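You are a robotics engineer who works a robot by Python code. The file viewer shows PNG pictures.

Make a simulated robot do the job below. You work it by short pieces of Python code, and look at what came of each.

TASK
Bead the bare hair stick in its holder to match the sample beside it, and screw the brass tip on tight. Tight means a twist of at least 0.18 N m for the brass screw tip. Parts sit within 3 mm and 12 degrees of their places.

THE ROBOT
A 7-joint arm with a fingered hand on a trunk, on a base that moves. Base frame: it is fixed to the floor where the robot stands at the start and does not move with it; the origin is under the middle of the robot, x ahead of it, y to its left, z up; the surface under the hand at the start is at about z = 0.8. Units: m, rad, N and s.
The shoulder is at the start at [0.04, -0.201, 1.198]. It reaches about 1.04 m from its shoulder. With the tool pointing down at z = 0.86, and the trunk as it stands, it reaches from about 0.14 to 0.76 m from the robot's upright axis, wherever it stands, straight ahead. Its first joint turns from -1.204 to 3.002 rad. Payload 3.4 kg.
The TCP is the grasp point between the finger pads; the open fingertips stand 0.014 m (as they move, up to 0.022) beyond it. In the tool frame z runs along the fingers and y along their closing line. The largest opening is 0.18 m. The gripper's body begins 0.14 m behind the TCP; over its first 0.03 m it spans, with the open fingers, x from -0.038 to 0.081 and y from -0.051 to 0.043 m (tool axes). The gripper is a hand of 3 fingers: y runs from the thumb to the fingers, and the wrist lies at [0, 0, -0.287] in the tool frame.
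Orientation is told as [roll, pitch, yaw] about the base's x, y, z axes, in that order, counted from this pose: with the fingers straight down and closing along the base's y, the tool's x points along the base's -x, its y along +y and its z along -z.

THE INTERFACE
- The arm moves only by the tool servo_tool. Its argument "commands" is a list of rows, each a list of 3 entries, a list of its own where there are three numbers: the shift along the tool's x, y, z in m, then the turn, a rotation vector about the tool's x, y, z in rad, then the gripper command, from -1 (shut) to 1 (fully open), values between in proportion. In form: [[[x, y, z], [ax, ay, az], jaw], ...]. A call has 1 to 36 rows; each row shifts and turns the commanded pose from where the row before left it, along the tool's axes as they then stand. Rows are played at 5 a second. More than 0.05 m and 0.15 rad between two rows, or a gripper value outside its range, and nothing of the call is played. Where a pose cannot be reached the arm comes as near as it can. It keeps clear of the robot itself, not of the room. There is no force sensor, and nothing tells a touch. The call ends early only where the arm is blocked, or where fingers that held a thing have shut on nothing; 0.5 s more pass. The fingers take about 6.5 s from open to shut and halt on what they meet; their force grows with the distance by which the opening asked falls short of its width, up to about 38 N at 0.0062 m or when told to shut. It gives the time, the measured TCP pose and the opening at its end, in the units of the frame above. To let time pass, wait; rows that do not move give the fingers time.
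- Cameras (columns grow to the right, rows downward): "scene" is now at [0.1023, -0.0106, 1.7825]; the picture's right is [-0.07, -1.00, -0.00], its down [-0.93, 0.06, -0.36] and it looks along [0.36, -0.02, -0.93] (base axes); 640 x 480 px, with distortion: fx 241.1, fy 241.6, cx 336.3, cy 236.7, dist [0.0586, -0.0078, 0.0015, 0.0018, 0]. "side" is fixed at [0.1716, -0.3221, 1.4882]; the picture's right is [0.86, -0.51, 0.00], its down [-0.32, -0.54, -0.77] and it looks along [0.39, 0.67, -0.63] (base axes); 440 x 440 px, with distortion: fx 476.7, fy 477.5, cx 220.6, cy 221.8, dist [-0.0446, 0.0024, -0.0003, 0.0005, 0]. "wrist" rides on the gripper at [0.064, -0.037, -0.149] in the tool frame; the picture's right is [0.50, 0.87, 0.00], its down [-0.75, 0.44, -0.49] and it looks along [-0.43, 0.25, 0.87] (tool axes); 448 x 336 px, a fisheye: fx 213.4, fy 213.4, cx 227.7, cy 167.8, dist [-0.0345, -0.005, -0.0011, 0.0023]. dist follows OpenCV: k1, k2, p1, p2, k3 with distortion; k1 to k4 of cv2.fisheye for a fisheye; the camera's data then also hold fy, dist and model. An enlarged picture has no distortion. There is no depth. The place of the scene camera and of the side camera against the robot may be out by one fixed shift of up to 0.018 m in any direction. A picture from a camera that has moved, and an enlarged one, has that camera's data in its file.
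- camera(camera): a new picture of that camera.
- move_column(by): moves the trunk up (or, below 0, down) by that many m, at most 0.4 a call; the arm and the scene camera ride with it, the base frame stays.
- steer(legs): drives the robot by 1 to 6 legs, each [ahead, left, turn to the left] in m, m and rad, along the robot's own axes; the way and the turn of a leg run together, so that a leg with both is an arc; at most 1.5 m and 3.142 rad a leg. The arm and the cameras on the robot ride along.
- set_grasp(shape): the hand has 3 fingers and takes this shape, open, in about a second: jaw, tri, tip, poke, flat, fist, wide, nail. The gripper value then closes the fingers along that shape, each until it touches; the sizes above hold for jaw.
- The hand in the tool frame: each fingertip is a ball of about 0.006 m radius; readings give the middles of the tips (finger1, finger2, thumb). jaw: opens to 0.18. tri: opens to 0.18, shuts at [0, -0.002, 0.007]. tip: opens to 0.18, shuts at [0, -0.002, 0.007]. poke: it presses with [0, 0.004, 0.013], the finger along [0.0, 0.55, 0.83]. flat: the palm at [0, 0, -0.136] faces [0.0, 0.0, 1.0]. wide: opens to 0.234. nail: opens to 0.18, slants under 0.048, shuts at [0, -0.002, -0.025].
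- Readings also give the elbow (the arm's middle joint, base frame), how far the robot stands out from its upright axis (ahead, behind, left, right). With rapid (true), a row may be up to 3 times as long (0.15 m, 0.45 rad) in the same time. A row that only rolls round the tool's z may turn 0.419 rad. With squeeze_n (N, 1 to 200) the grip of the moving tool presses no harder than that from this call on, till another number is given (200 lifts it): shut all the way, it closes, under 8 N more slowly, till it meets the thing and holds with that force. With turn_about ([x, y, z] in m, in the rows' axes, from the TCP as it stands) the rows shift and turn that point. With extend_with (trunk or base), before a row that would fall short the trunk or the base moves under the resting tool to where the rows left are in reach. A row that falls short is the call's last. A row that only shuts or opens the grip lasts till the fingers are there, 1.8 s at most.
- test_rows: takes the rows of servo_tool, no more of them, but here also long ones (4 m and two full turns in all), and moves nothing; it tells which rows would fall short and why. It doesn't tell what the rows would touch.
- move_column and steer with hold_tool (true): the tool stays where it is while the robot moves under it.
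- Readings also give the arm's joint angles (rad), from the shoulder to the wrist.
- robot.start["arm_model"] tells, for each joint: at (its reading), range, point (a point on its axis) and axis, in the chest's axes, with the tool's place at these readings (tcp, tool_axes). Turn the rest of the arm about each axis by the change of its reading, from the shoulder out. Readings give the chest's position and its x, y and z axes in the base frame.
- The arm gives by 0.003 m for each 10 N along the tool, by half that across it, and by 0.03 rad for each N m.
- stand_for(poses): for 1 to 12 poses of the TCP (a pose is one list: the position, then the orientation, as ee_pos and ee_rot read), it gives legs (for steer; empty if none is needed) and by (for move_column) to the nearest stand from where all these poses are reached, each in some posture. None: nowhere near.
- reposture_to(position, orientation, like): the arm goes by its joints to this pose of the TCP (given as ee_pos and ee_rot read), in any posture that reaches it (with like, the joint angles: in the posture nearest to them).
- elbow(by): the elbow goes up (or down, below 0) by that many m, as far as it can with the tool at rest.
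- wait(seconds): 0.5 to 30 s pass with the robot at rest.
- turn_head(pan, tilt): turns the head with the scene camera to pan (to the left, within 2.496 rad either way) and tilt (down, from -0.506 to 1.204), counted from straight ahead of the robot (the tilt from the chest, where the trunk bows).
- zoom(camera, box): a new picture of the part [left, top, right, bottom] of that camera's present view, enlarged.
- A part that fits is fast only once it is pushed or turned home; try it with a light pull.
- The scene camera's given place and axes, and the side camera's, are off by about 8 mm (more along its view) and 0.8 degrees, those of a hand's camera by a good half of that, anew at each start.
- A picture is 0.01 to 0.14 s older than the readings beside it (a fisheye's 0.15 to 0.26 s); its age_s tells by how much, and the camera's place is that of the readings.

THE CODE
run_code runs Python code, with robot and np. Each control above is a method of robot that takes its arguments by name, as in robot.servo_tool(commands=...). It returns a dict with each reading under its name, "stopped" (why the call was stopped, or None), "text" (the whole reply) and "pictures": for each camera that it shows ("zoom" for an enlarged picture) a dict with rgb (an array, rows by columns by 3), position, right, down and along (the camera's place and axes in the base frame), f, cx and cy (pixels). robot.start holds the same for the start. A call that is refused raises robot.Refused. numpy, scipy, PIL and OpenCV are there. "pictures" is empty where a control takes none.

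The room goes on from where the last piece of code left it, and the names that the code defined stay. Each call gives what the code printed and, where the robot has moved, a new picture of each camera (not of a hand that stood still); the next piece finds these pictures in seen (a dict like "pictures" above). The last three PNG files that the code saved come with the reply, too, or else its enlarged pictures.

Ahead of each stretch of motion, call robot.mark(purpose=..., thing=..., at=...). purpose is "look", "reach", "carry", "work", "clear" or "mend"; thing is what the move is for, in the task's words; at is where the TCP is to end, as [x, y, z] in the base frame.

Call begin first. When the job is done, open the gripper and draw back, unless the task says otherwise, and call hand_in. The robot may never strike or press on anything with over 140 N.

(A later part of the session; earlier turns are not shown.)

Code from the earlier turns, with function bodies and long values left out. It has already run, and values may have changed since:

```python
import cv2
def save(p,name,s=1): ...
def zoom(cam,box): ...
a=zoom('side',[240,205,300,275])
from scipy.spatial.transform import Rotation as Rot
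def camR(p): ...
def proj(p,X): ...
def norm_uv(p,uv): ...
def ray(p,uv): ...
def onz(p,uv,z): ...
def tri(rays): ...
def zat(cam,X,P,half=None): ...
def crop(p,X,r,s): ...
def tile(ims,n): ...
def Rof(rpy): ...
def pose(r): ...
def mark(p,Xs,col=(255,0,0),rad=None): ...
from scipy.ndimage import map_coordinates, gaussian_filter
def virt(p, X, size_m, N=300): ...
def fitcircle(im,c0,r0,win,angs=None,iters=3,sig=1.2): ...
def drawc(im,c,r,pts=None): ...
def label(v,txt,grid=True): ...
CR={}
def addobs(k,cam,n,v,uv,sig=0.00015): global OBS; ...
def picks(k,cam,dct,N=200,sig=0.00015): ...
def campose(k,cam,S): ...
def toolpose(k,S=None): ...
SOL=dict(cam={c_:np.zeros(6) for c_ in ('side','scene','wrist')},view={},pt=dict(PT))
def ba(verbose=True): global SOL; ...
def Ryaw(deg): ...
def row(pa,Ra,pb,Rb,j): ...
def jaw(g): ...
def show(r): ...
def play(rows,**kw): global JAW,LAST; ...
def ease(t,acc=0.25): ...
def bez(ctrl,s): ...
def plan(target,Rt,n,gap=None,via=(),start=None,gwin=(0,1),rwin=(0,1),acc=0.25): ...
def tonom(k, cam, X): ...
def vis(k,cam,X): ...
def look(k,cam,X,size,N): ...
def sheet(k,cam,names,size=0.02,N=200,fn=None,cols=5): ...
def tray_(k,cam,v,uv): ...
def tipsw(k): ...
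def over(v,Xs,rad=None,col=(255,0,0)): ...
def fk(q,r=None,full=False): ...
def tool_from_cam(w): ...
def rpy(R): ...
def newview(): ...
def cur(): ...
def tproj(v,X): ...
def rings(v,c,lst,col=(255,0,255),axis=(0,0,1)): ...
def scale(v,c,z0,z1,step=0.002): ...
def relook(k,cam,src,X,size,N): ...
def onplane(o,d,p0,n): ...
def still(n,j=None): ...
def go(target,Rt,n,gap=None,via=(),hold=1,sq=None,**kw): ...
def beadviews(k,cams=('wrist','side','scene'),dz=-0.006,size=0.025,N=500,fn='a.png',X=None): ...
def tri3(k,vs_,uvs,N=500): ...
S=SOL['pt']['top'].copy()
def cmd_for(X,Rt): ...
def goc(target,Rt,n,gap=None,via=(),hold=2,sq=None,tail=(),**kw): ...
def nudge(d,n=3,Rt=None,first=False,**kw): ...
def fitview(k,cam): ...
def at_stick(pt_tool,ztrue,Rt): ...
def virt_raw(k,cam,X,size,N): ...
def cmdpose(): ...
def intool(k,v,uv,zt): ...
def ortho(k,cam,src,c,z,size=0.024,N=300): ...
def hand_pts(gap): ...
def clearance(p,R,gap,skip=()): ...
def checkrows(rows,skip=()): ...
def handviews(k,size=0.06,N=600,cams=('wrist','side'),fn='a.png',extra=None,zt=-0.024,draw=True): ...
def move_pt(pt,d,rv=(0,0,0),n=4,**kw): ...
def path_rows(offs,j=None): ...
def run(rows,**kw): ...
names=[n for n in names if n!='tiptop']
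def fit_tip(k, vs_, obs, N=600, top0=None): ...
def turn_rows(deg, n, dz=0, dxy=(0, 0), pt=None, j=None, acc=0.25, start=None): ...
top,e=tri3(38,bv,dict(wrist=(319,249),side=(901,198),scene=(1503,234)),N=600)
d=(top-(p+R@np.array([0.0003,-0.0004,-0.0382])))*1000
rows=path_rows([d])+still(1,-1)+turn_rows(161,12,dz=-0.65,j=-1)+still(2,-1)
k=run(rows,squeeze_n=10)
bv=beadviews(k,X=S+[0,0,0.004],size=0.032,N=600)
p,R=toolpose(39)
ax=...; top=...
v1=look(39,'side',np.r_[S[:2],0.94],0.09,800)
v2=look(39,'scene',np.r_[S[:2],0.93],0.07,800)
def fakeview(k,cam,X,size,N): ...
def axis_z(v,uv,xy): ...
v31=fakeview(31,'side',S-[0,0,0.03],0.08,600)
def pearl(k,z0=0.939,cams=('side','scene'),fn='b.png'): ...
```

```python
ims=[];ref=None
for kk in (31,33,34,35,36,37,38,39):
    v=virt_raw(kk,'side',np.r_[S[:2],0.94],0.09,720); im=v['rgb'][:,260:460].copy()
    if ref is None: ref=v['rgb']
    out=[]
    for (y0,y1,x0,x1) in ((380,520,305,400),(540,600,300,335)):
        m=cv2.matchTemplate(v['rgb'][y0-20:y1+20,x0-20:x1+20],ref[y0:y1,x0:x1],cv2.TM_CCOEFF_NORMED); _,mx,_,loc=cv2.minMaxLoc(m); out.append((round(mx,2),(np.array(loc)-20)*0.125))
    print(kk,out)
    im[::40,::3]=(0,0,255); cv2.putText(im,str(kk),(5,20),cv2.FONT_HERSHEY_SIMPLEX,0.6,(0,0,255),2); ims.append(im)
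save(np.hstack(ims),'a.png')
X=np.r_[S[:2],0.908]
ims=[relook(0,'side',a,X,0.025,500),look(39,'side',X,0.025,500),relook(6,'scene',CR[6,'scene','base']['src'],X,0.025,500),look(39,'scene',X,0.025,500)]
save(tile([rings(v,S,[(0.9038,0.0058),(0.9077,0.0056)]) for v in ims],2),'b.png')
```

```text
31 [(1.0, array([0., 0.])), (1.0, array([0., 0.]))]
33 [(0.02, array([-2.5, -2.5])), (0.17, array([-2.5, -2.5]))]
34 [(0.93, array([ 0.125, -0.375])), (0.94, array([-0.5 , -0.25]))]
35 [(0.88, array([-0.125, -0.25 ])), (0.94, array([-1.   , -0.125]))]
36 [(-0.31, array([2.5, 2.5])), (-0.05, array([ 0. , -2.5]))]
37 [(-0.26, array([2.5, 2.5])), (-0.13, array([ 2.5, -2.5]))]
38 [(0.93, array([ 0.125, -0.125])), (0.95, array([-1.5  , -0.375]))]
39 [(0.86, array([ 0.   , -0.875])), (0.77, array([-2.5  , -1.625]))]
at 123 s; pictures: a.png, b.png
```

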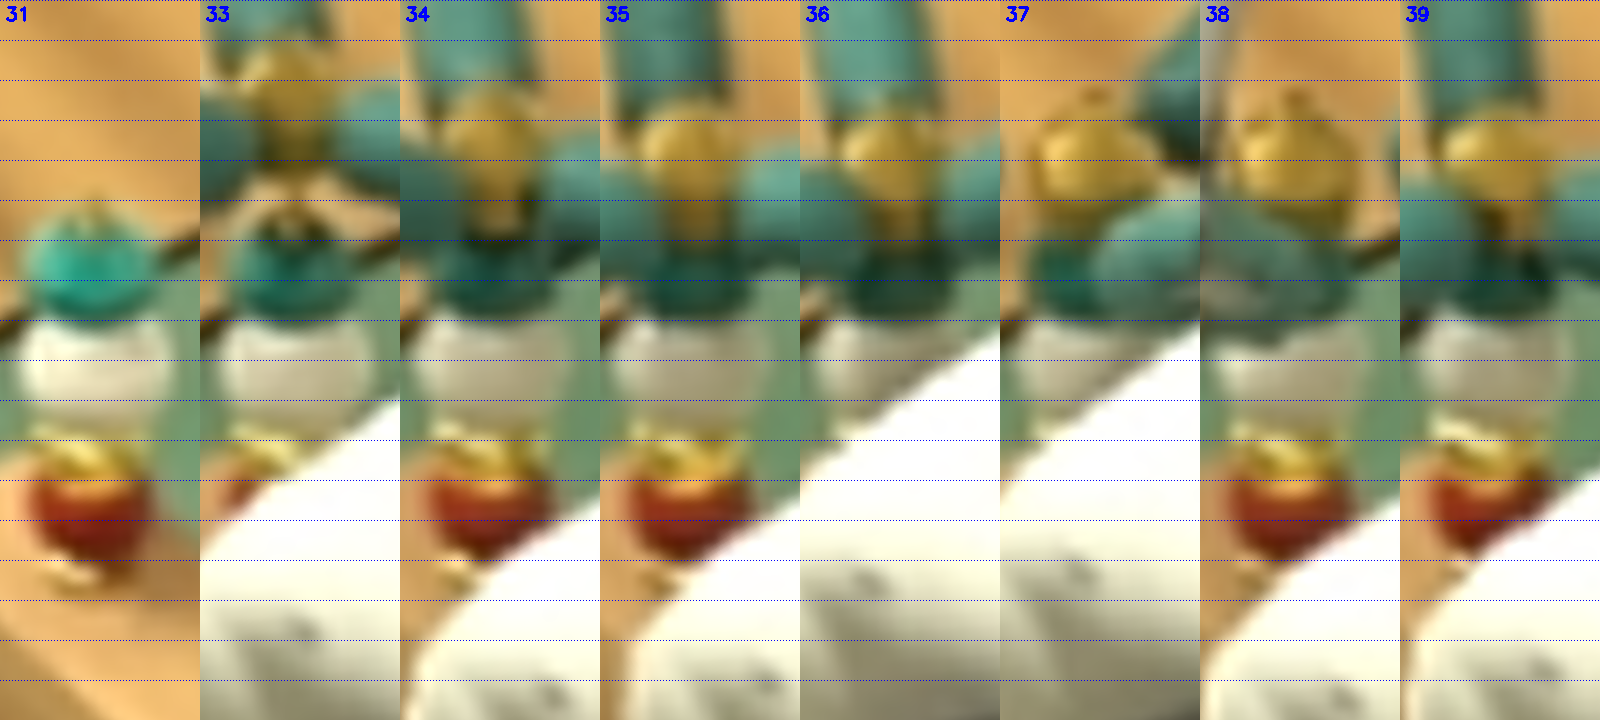

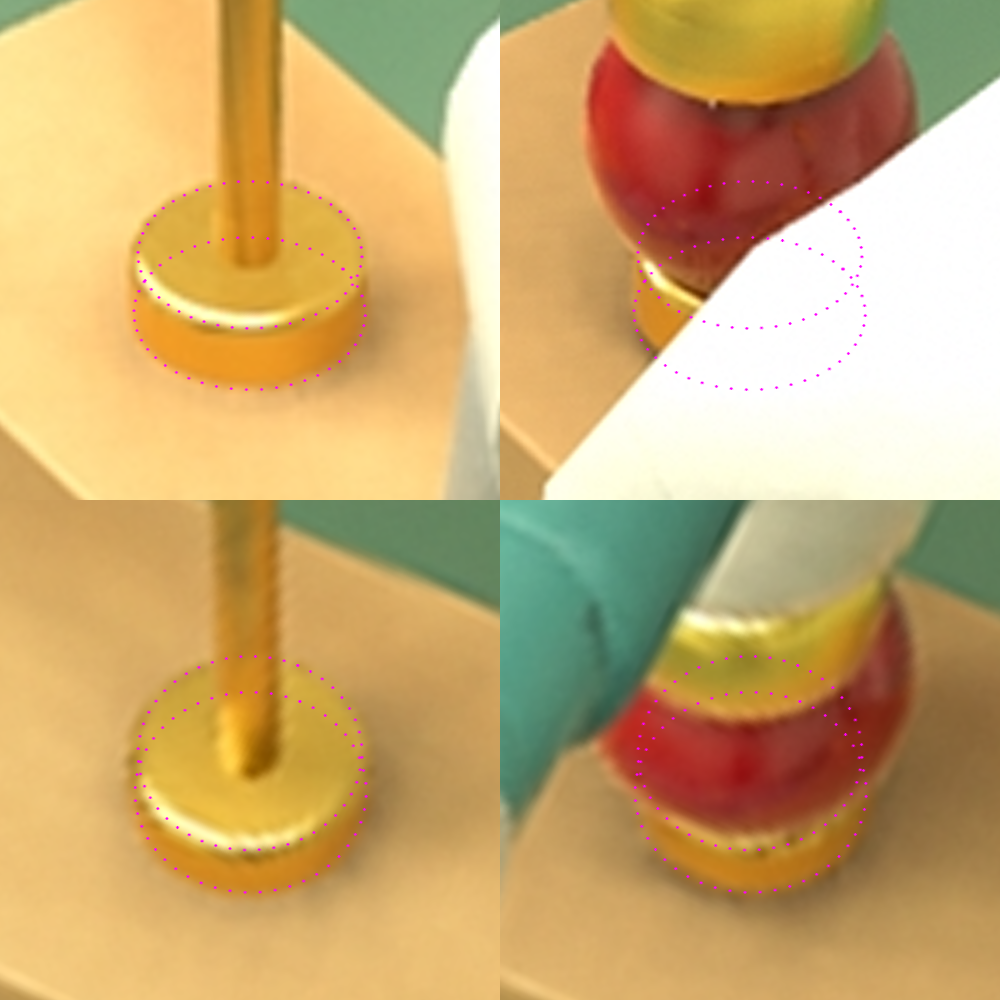

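```python
rows=turn_rows(120,10,dz=-1.2,dxy=(0.1,0.6))+still(2)
k=run(rows)
BV={39:bv}
bv=beadviews(k,X=S+[0,0,-0.004],size=0.05,N=700); BV[k]=bv
sheet(k,'wrist',names)
pearl(k)
```

```text
t 125.2 stopped None pos [0.5577, 0.2145, 0.9412] rot [0.001, -0.005, 0.56] gap 0.0127
  tips [[0.0092, 0.0058, -0.0264], [-0.0097, 0.0066, -0.025], [0.0003, -0.0115, -0.0251]] q [1.735, -0.141, -1.634, 0.946, -1.457, 1.559, 2.096] elbow [0.4162, -0.1144, 1.2263] chest [0.0253, -0.0007, 1.197]
view 40 tool [0.5571 0.2141 0.9394] [-0.002  -0.0024  0.5592]
cmd [0.5575 0.2142 0.9368] [ 0.0027 -0.0052  0.5585]
side [245.8097 259.3864] 134.3502276238418 2.3814759957692786 (np.float64(0.9381020465376746), np.float64(-0.2547831198650153))
scene [242.2723 247.3082] 134.73355594827058 0.797593317503086 (np.float64(0.9393140457333169), np.float64(-0.5033107301223003))
(array([0.5573, 0.2152, 0.9373]), [0.00021374113698988833, 0.00021374113698999531])
at 125 s; pictures: scene, wrist, side, wrist.png, b.png
```

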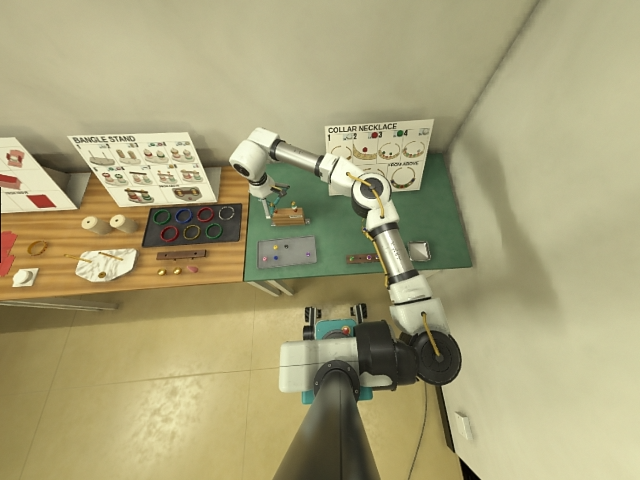

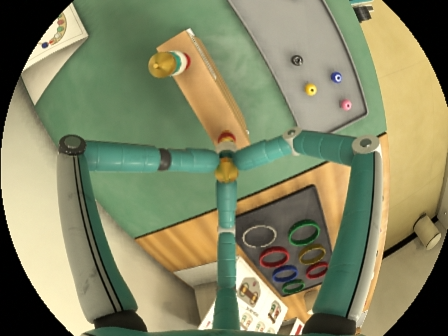

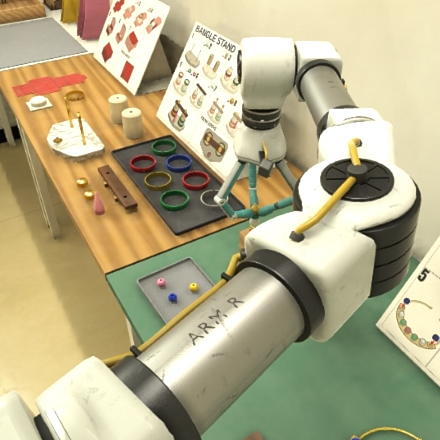

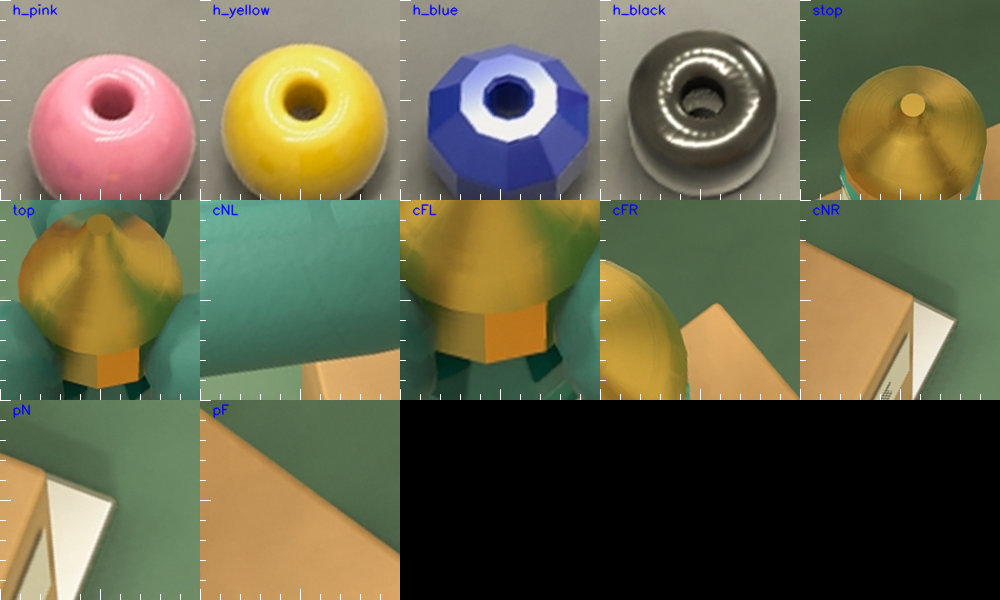

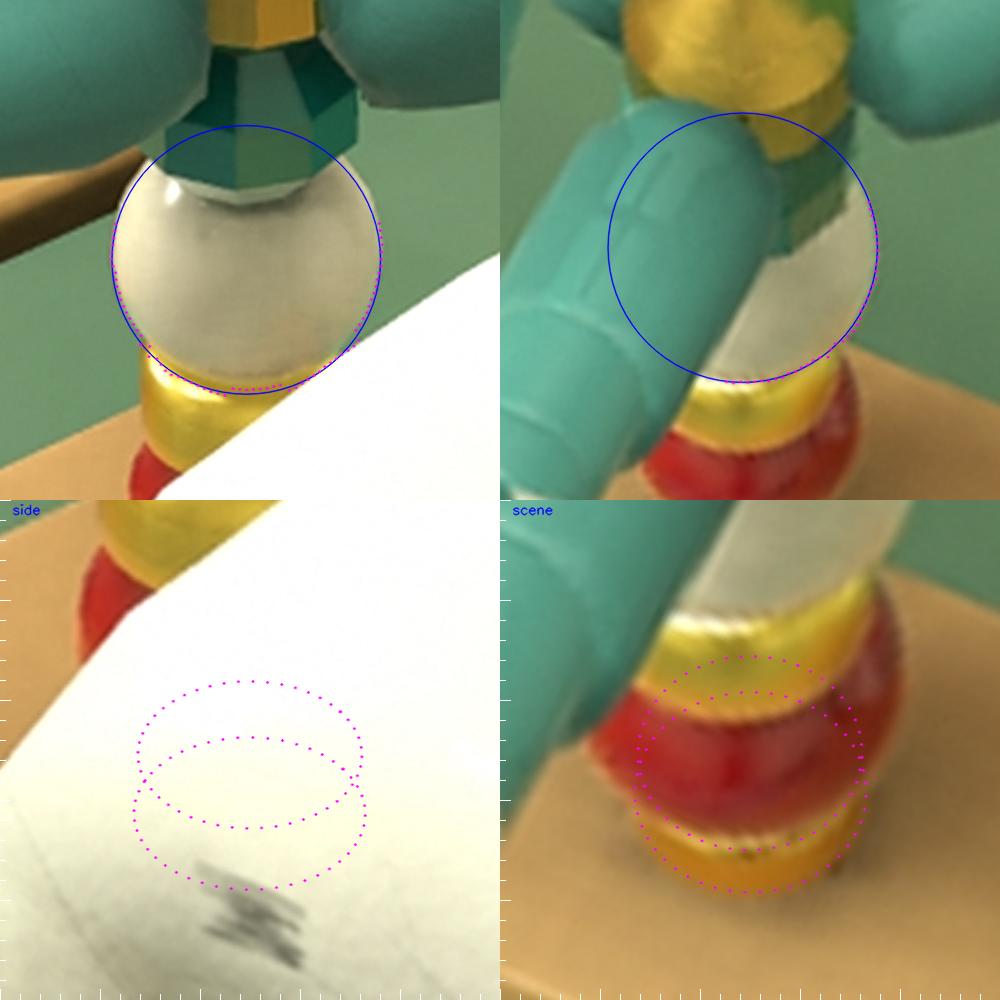

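```python
picks(40,'wrist',dict(h_pink=(112,100),h_yellow=(305,99),h_blue=(508,98),h_black=(703,97),stop=(912,105),cFR=(716,302),cNR=(914,297),pN=(116,502)))
fitview(40,'wrist'); p,R=toolpose(40); print(p,rpy(R),'true-cmd',(p-cmdpose()[0])*1000, Rot.from_matrix(R@cmdpose()[1].T).as_rotvec())
SS=SOL['pt']['stop']
X=np.r_[S[:2],0.960]; XS=np.r_[SS[:2],0.960]
ims=[relook(0,'side',a,XS,0.045,600),relook(39,'side',v1['src'],X,0.045,600),look(40,'side',X,0.045,600)]
ims+=[look(40,'scene',XS,0.045,600),relook(39,'scene',v2['src'],X,0.045,600),look(40,'scene',X,0.045,600)]
out=[]
for v in ims:
    im=v['rgb'][:,100:500].copy(); im[::50,::4]=(0,0,255); out.append(im)
save(tile(out,3),'c.png')
```

```text
fit 40 wrist [-0.0221  1.0331  0.4051 -1.7284 -0.172  10.9086] res [0.5 0.4 0.6 0.4 0.7 0.8 1.4 1.7]
[0.5571 0.2152 0.9398] [-0.0036 -0.0016  0.5701] true-cmd [-0.4716  0.9425  2.9343] [-0.0072 -0.0003  0.0116]
at 125 s; pictures: c.png
```

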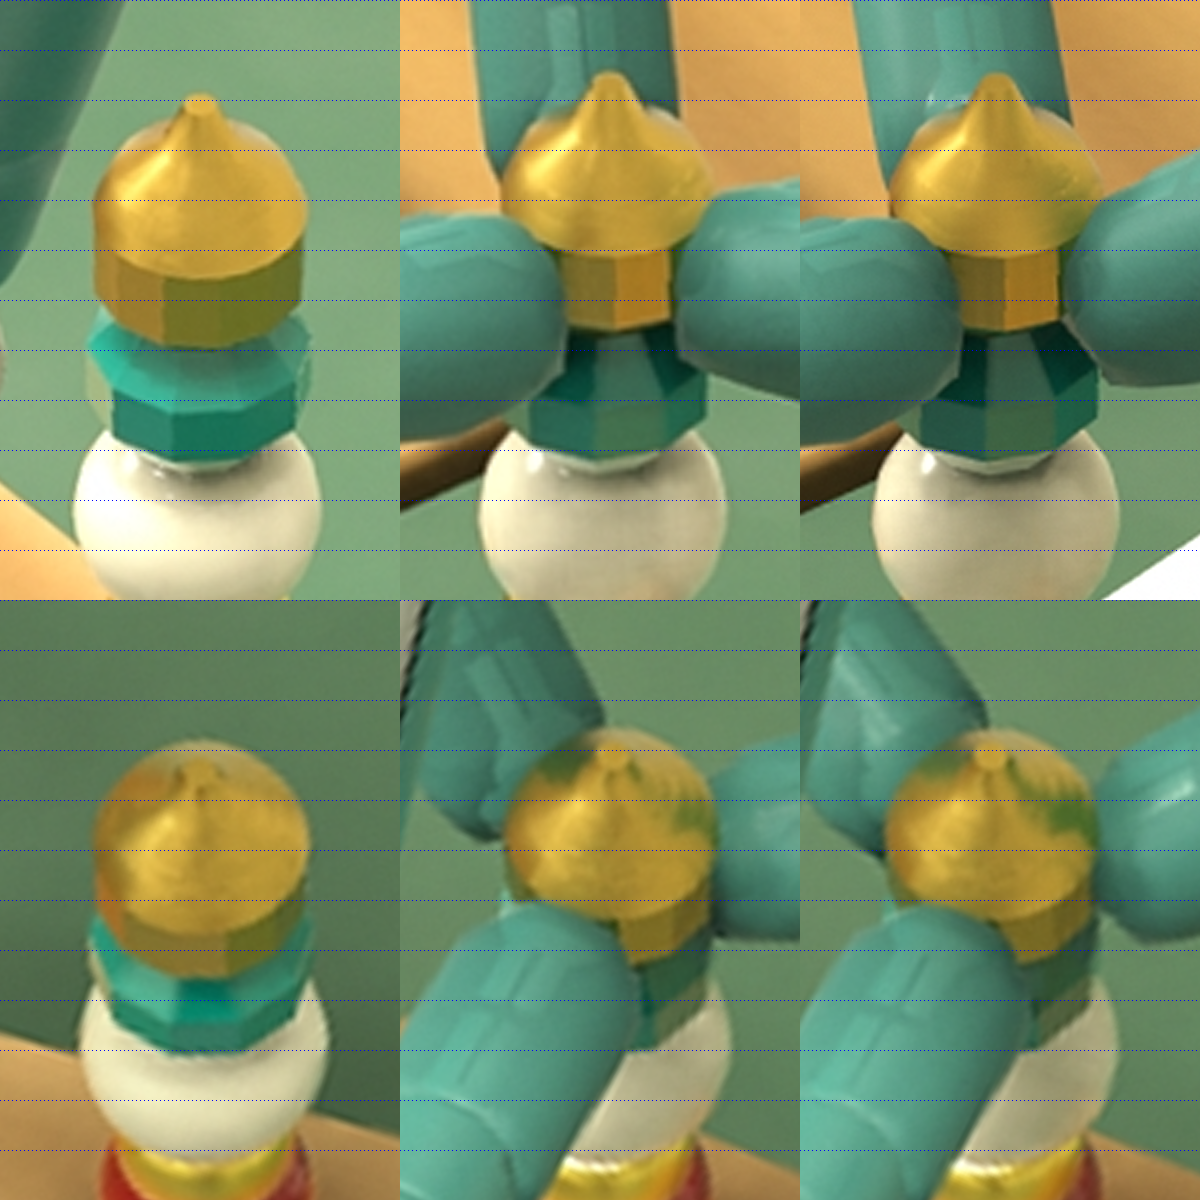

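```python
SV={39:relook(39,'side',v1['src'],X,0.045,900),40:look(40,'side',X,0.045,900)}
def match(A,B,box,m=40):
    x0,y0,x1,y1=box
    def g(im):
        f=gaussian_filter(im.astype(np.float32),(1.5,1.5,0)); return np.concatenate([np.gradient(f,axis=0),np.gradient(f,axis=1)],-1)
    a_,b_=g(A),g(B); r=sum(cv2.matchTemplate(np.ascontiguousarray(b_[y0-m:y1+m,x0-m:x1+m,i]),np.ascontiguousarray(a_[y0:y1,x0:x1,i]),cv2.TM_SQDIFF) for i in range(6))
    iy,ix=np.unravel_index(r.argmin(),r.shape)
    sub=lambda l,c,r_:0.5*(l-r_)/(l-2*c+r_)
    return np.array([ix-m+sub(*r[iy,ix-1:ix+2]),iy-m+sub(*r[iy-1:iy+2,ix])])
for nm,box in (('tip point',(420,95,510,160)),('tip band',(415,355,545,515)),('teal band',(380,590,560,730)),('pearl left',(250,680,330,850))):
    print(nm,match(SV[39]['rgb'],SV[40]['rgb'],box)*0.05)
save(np.hstack([SV[39]['rgb'][:,200:700],SV[40]['rgb'][:,200:700]]),'a.png')
v=relook(0,'side',CR[0,'side','top']['src'],S-[0,0,0.003],0.012,600); v9=relook(29,'wrist',CR[29,'wrist','top']['src'],S-[0,0,0.003],0.012,600)
save(scale(v,S+[0.002,-0.0015,0],0.958,0.966,0.001),'b.png')
```

```text
tip point [-0.8612  0.1872]
tip band [-0.7949  0.0527]
teal band [-0.7113  0.0577]
pearl left [-0.5038  0.3212]
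at 125 s; pictures: a.png, b.png
```

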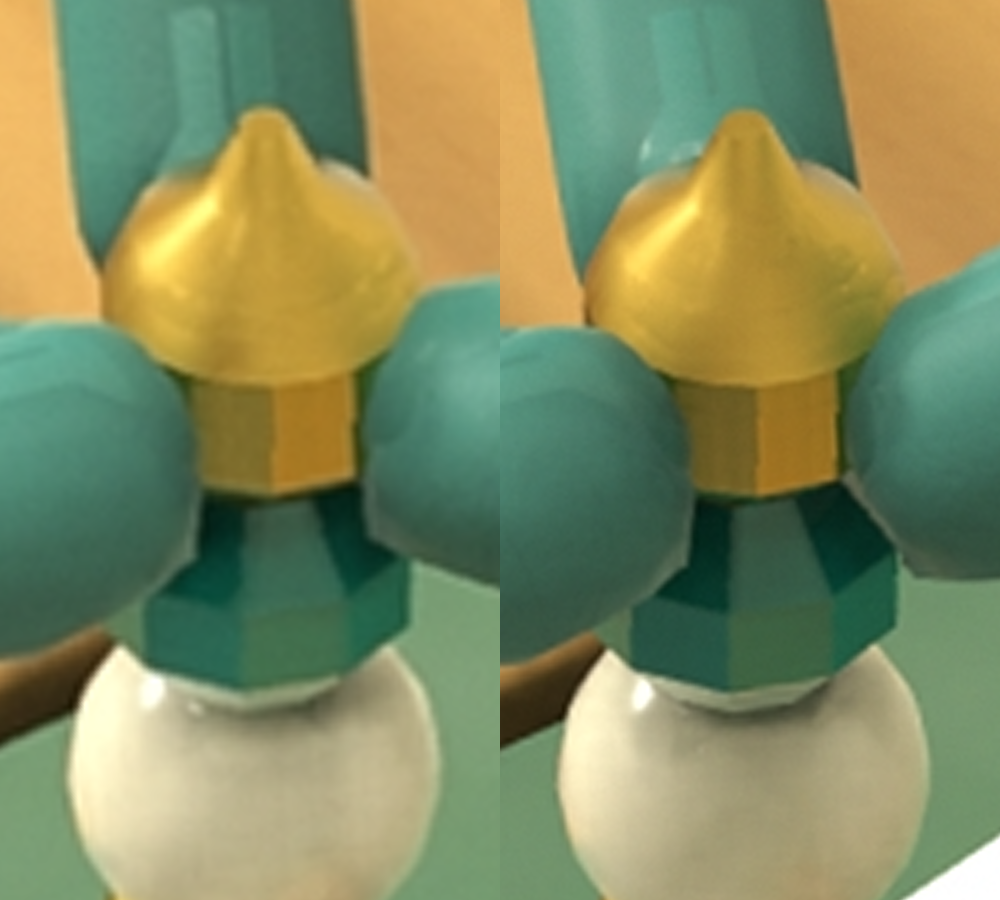

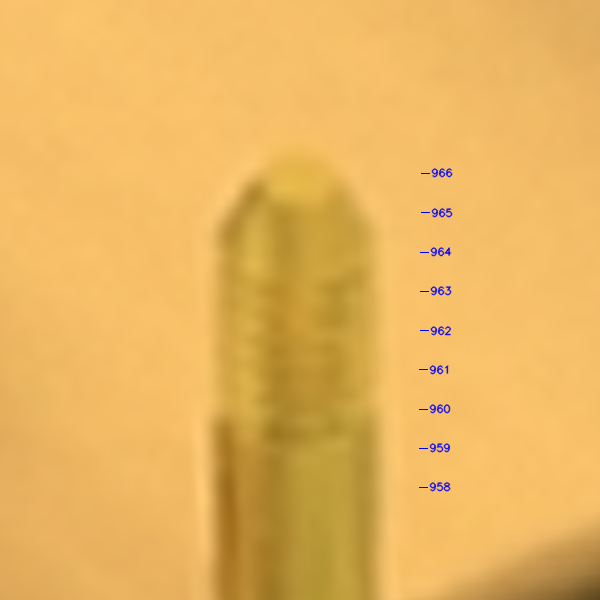

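```python
rows=turn_rows(45,5,dz=0.0,dxy=(-0.2,-0.4))+still(2)
k=run(rows)
bv=beadviews(k,X=S+[0,0,0.004],size=0.032,N=600); BV[k]=bv
SV[k]=look(k,'side',X,0.045,900)
```

```text
t 126.8 stopped None pos [0.5575, 0.2143, 0.9411] rot [0.002, -0.001, -0.222] gap 0.0127
  tips [[0.0109, 0.0068, -0.026], [-0.0108, 0.0054, -0.0259], [0.0003, -0.0115, -0.0251]] q [1.742, -0.143, -1.651, 0.944, -1.438, 1.552, 2.875] elbow [0.4138, -0.1163, 1.232] chest [0.0251, -0.0008, 1.197]
view 41 tool [0.5567 0.215  0.9395] [ 0.0012 -0.0005 -0.2236]
cmd [0.5576 0.2138 0.9368] [ 0.0055 -0.0018 -0.2269]
at 127 s; pictures: scene, wrist, side, a.png
```

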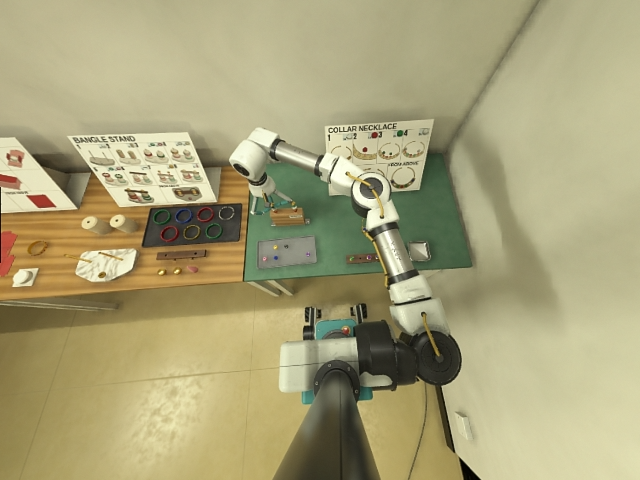

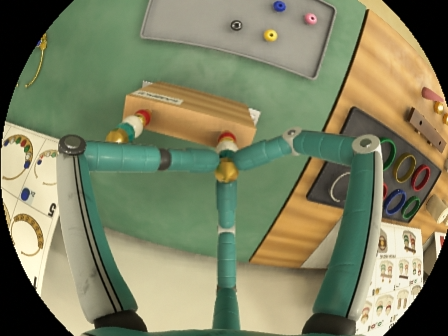

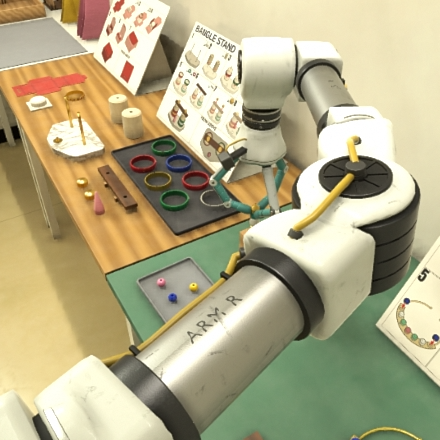

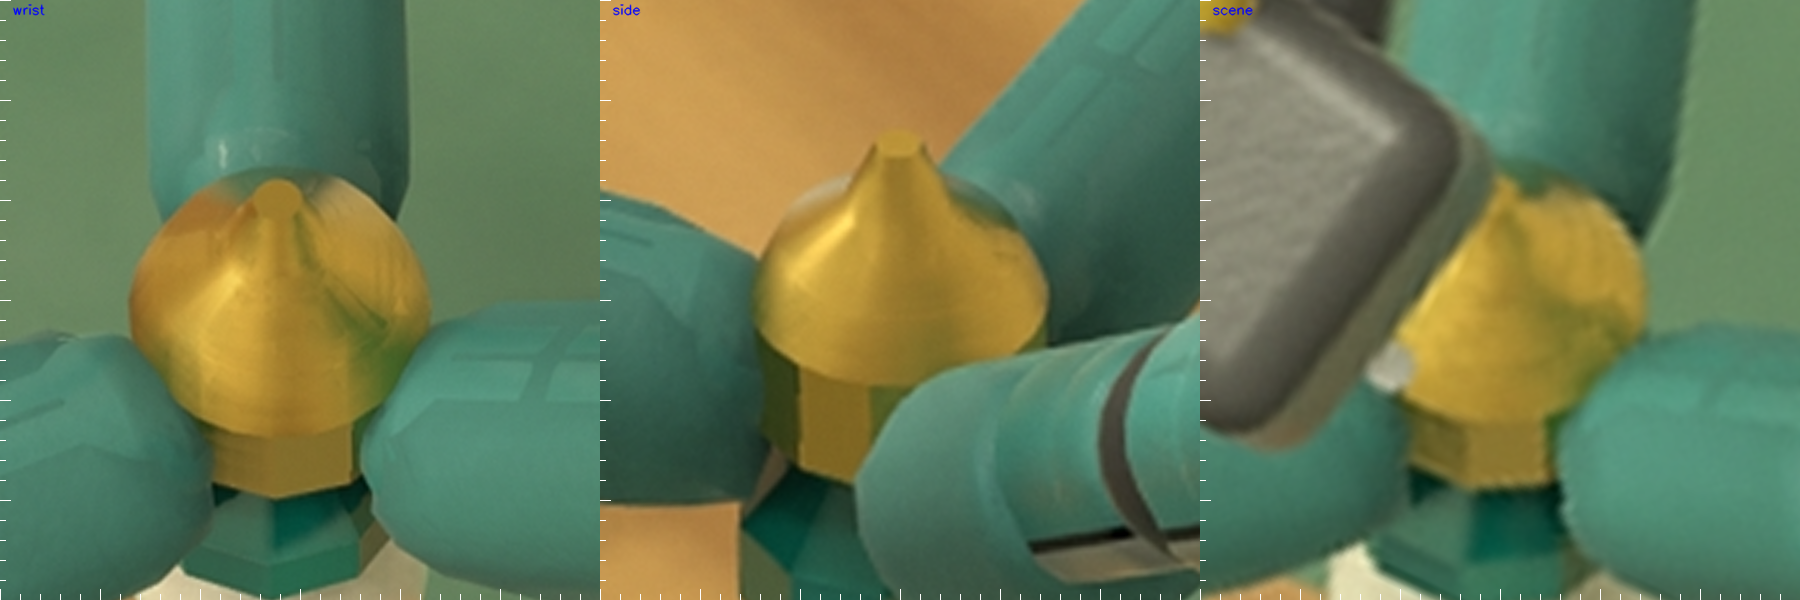

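```python
k=run(still(1,jaw(0.025)))
bv=beadviews(k,X=S+[0,0,0.004],size=0.032,N=600); BV[k]=bv
SV[k]=look(k,'side',X,0.045,900)
sheet(k,'wrist',names)
```

```text
t 127.9 stopped None pos [0.5578, 0.2144, 0.9412] rot [0.002, -0.001, -0.222] gap 0.0247
  tips [[0.0156, 0.0089, -0.0252], [-0.0162, 0.0091, -0.0251], [0.0001, -0.0183, -0.0255]] q [1.742, -0.143, -1.651, 0.942, -1.438, 1.552, 2.873] elbow [0.4169, -0.111, 1.2325] chest [0.0252, -0.0007, 1.197]
view 42 tool [0.557  0.2152 0.9395] [ 0.0012 -0.0003 -0.2234]
cmd [0.5576 0.2138 0.9368] [ 0.0055 -0.0018 -0.2269]
at 128 s; pictures: scene, wrist, side, a.png, wrist.png
```

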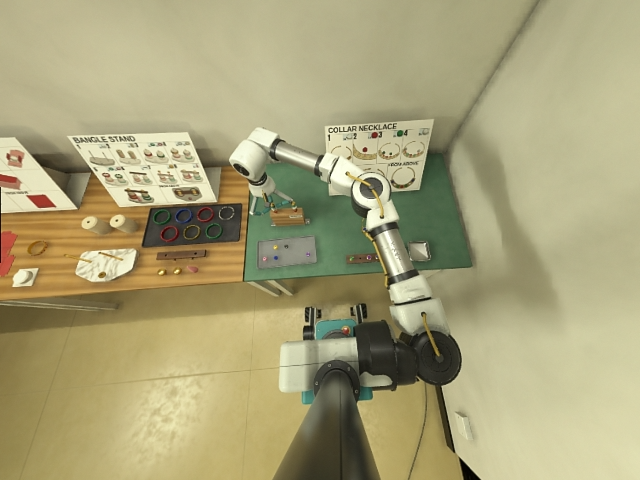

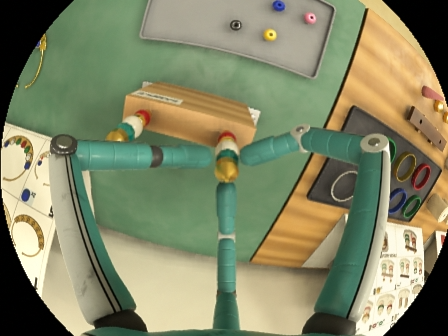

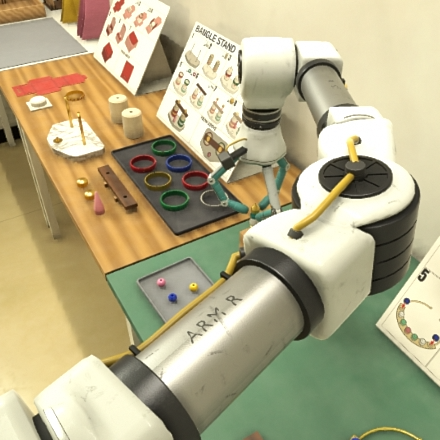

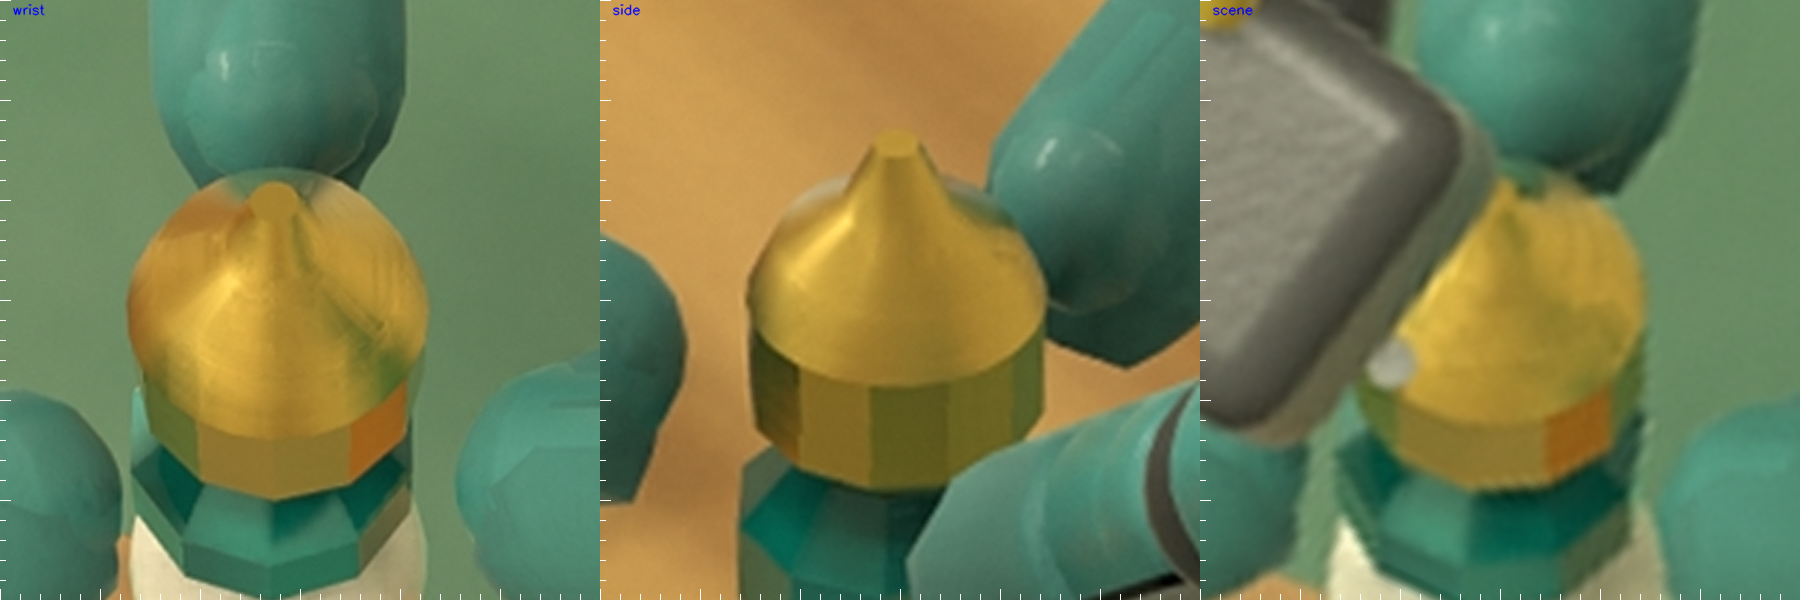

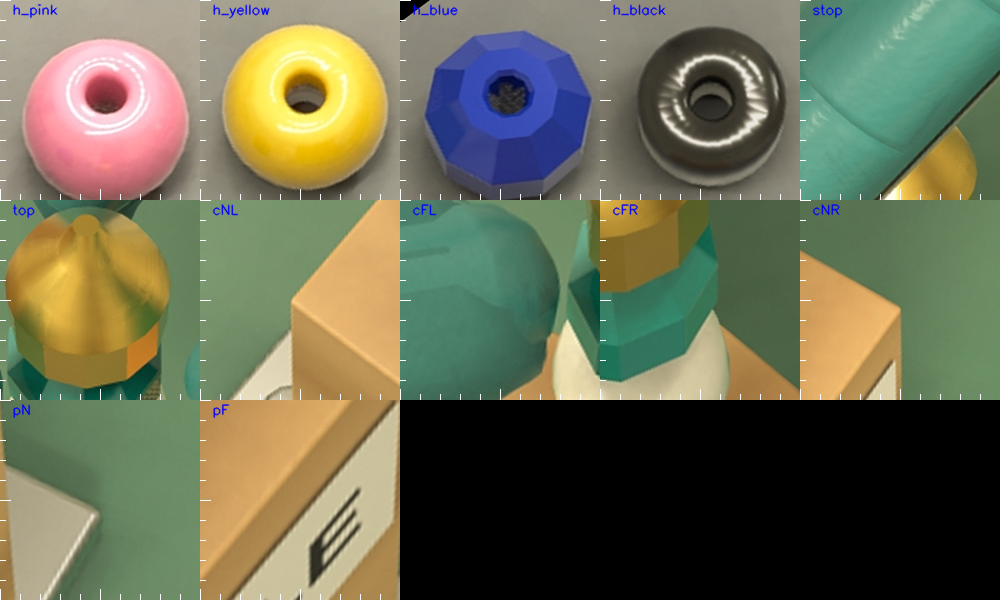

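```python
picks(42,'wrist',dict(h_pink=(106,94),h_yellow=(305,93),h_blue=(508,95),h_black=(711,98),cNL=(291,301),cNR=(901,307),pN=(101,514)))
fitview(42,'wrist')
top,e=tri3(42,bv,dict(wrist=(275,203),side=(897,142)),N=600); print((top-S)*1000,e)
mt=np.zeros(3)
def chain(parts):
    # parts: functions of the start pose giving rows
    p,R=cmdpose(); rows=[]
    for f in parts:
        rr=f((p,R)); rows+=rr
        for d,w,j in rr: p=p+R@np.array(d); R=R@Rot.from_rotvec(w).as_matrix()
    return rows
def roll(deg,n,j,acc=0.2):
    s=np.diff(ease(np.arange(n+1)/n,acc)); return [[[0,0,0],[0,0,float(np.radians(deg)*x)],j] for x in s]
def blend(rows,d,idx,start):
    # add a small shift (mm, base axes) to the slow rows idx
    p,R=start
    for i,x in enumerate(rows):
        if i in idx: x[0]=list(map(float,np.array(x[0])+R.T@np.array(d)/1000/len(idx)))
        R=R@Rot.from_rotvec(x[1]).as_matrix()
    return rows
jo=jaw(0.025)
rows=chain([lambda s:blend(roll(-313.5,18,jo),(-0.2,-0.1,2.4),(0,17),s)])+still(1,jo)+still(1,-1)
print(max(abs(x[1][2]) for x in rows),rows[0])
k=run(rows,squeeze_n=10); BV[k]=beadviews(k,X=S+[0,0,0.004],size=0.032,N=600,fn='b.png')
rows=chain([lambda s:blend(blend(roll(313.5,22,-1),(0,0,-1.4),(0,1),s),(0,0,-0.4),(20,21),s)])+still(2,-1)
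k=run(rows); BV[k]=beadviews(k,X=S+[0,0,0.004],size=0.032,N=600)
```

```text
fit 42 wrist [ 0.4345 -0.5081  0.5157 -2.4003  0.6542  1.5626] res [0.4 0.5 0.1 0.9 1.  2.3 1.4]
[ 0.2324  0.7504 13.9021] [0.00010174205556425986, 0.00010174205556397039]
0.3799727225695993 [[8.403044269299776e-05, -6.455672126576056e-05, -0.0012005295974861386], [0, 0, -0.05277398924577761], -0.7222222222222222]
t 133.2 stopped None pos [0.5563, 0.214, 0.9415] rot [0.002, 0.0, -1.039] gap 0.0124
  tips [[0.0111, 0.0061, -0.0258], [-0.0115, 0.0061, -0.026], [0.0, -0.0107, -0.0263]] q [1.702, -0.138, -1.567, 0.948, -1.522, 1.597, -2.583] elbow [0.4135, -0.1164, 1.221] chest [0.0253, -0.0007, 1.197]
view 43 tool [0.5554 0.2129 0.9413] [ 0.002   0.0034 -1.0416]
cmd [0.5574 0.2137 0.9392] [ 0.0051  0.0028 -1.0385]
t 138.2 stopped None pos [0.5574, 0.2146, 0.9417] rot [0.005, 0.0, -0.226] gap 0.0124
  tips [[0.0111, 0.0061, -0.0258], [-0.0115, 0.0061, -0.026], [0.0, -0.0107, -0.0263]] q [1.742, -0.138, -1.648, 0.949, -1.438, 1.55, 2.878] elbow [0.4166, -0.1162, 1.2324] chest [0.0252, -0.0008, 1.197]
view 44 tool [0.5549 0.2133 0.9396] [ 0.0048  0.0008 -0.2256]
cmd [0.5574 0.2137 0.9374] [ 0.0055 -0.0018 -0.2269]
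at 138 s; pictures: scene, wrist, side, b.png, a.png
```

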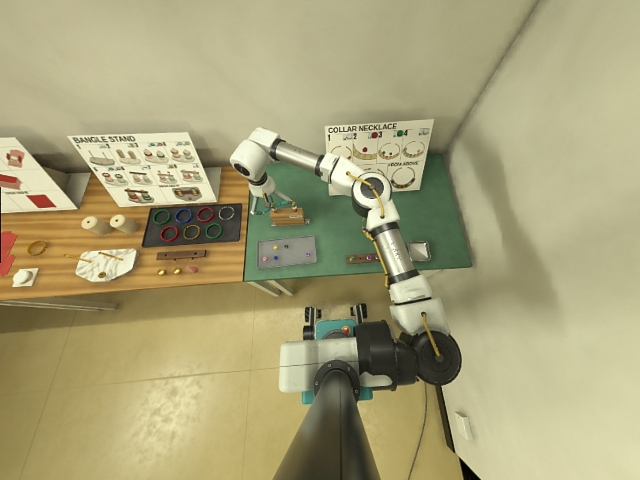

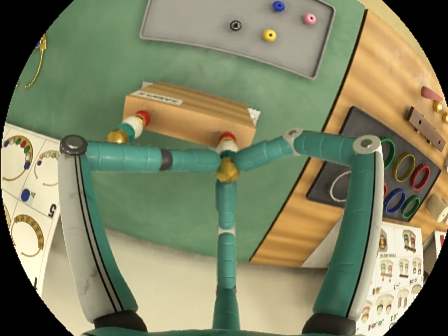

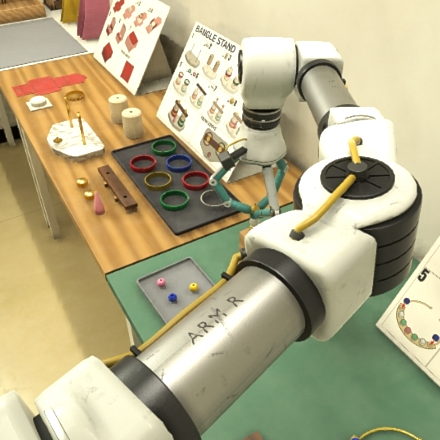

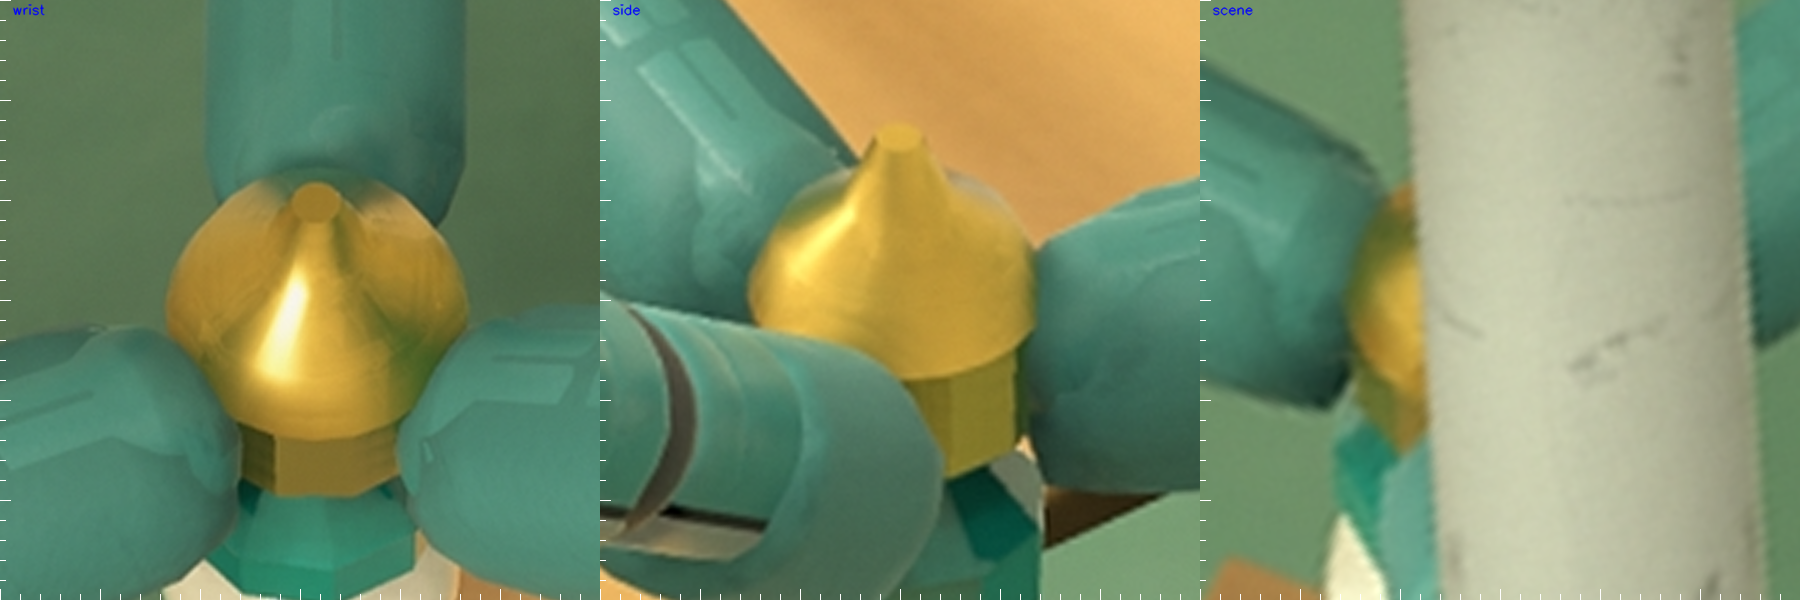

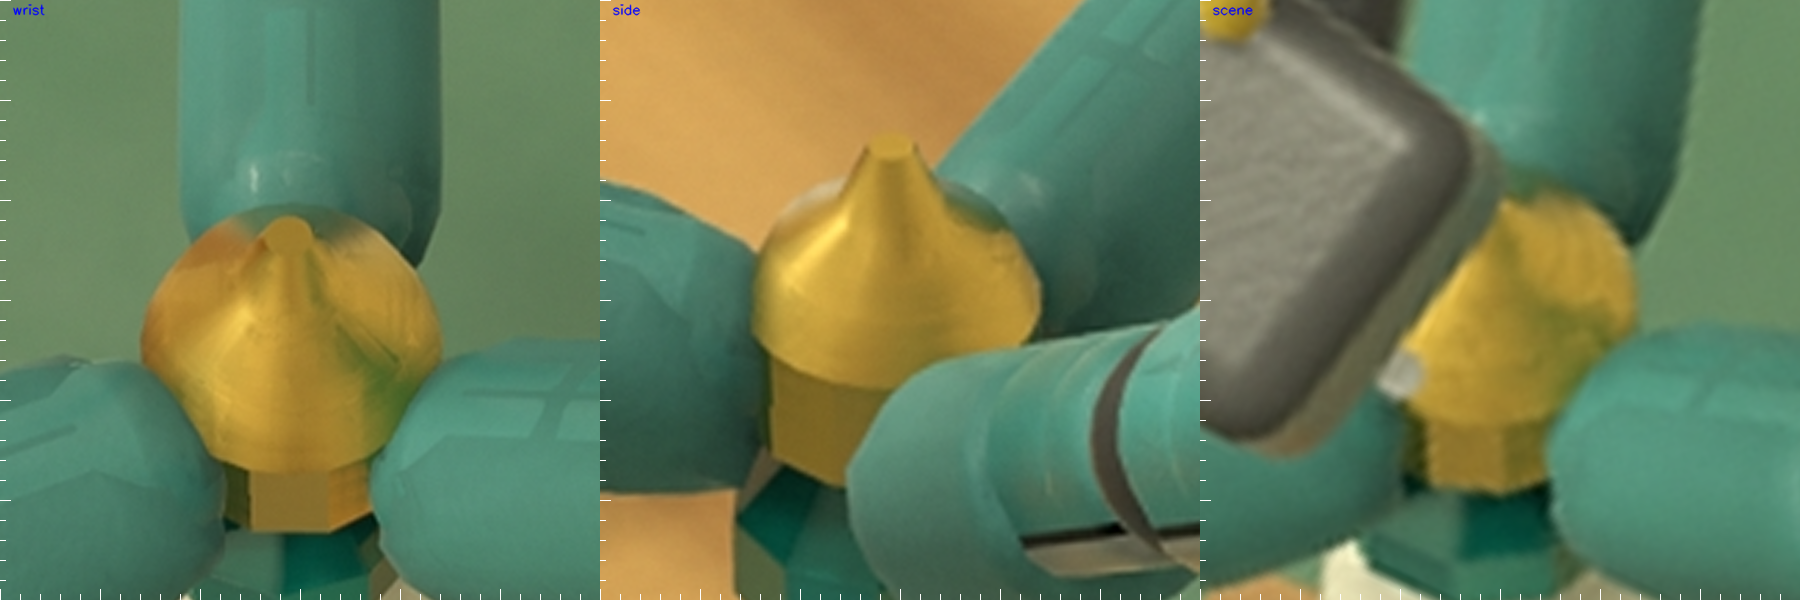

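```python
rows=still(1,jo)+chain([lambda s:blend(roll(-328,19,jo),(0.1,-0.3,1.2),(0,18),s)])+still(2,jo)
k=run(rows); BV[k]=beadviews(k,X=S+[0,0,0.004],size=0.032,N=600,fn='b.png'); SV[k]=look(k,'side',X,0.045,900)
rows=still(1,-1)+chain([lambda s:blend(blend(roll(163,13,-1),(0,0,-1.2),(0,1),s),(-0.2,0.4,-0.2),(11,12),s)])+still(2,-1)
k=run(rows,squeeze_n=10); BV[k]=beadviews(k,X=S+[0,0,0.004],size=0.032,N=600); SV[k]=look(k,'side',X,0.045,900)
sheet(k,'wrist',names)
for nm,box in (('tip point',(420,95,510,160)),('teal band',(380,590,560,730))):
    print(nm,match(SV[39]['rgb'],SV[k]['rgb'],box)*0.05)
```

```text
t 143.7 stopped None pos [0.5575, 0.2152, 0.9422] rot [0.007, 0.003, -0.783] gap 0.0237
  tips [[0.0154, 0.0082, -0.0248], [-0.0168, 0.0087, -0.024], [-0.0003, -0.0179, -0.0239]] q [1.7, -0.136, -1.564, 0.953, -1.525, 1.595, -2.84] elbow [0.4179, -0.1185, 1.2177] chest [0.0252, -0.0007, 1.197]
view 45 tool [0.5546 0.2141 0.9416] [ 0.005   0.0044 -0.7837]
cmd [0.5575 0.2134 0.9386] [ 0.0057  0.0014 -0.7854]
t 147.8 stopped None pos [0.557, 0.2137, 0.94] rot [-0.002, 0.001, 2.655] gap 0.0118
  tips [[0.0111, 0.0055, -0.0259], [-0.0103, 0.0061, -0.0258], [0.0006, -0.0107, -0.0248]] q [1.714, -0.14, -1.595, 0.948, -1.496, 1.58, 0.0] elbow [0.4137, -0.1176, 1.2235] chest [0.0255, -0.0007, 1.197]
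view 46 tool [0.5555 0.2149 0.939 ] [-0.0033  0.0008  2.6558]
cmd [0.5573 0.2138 0.9372] [-0.0058  0.0003  2.6529]
tip point [-0.5369  1.7039]
teal band [-0.3338  0.7081]
at 148 s; pictures: scene, wrist, side, b.png, a.png, wrist.png
```

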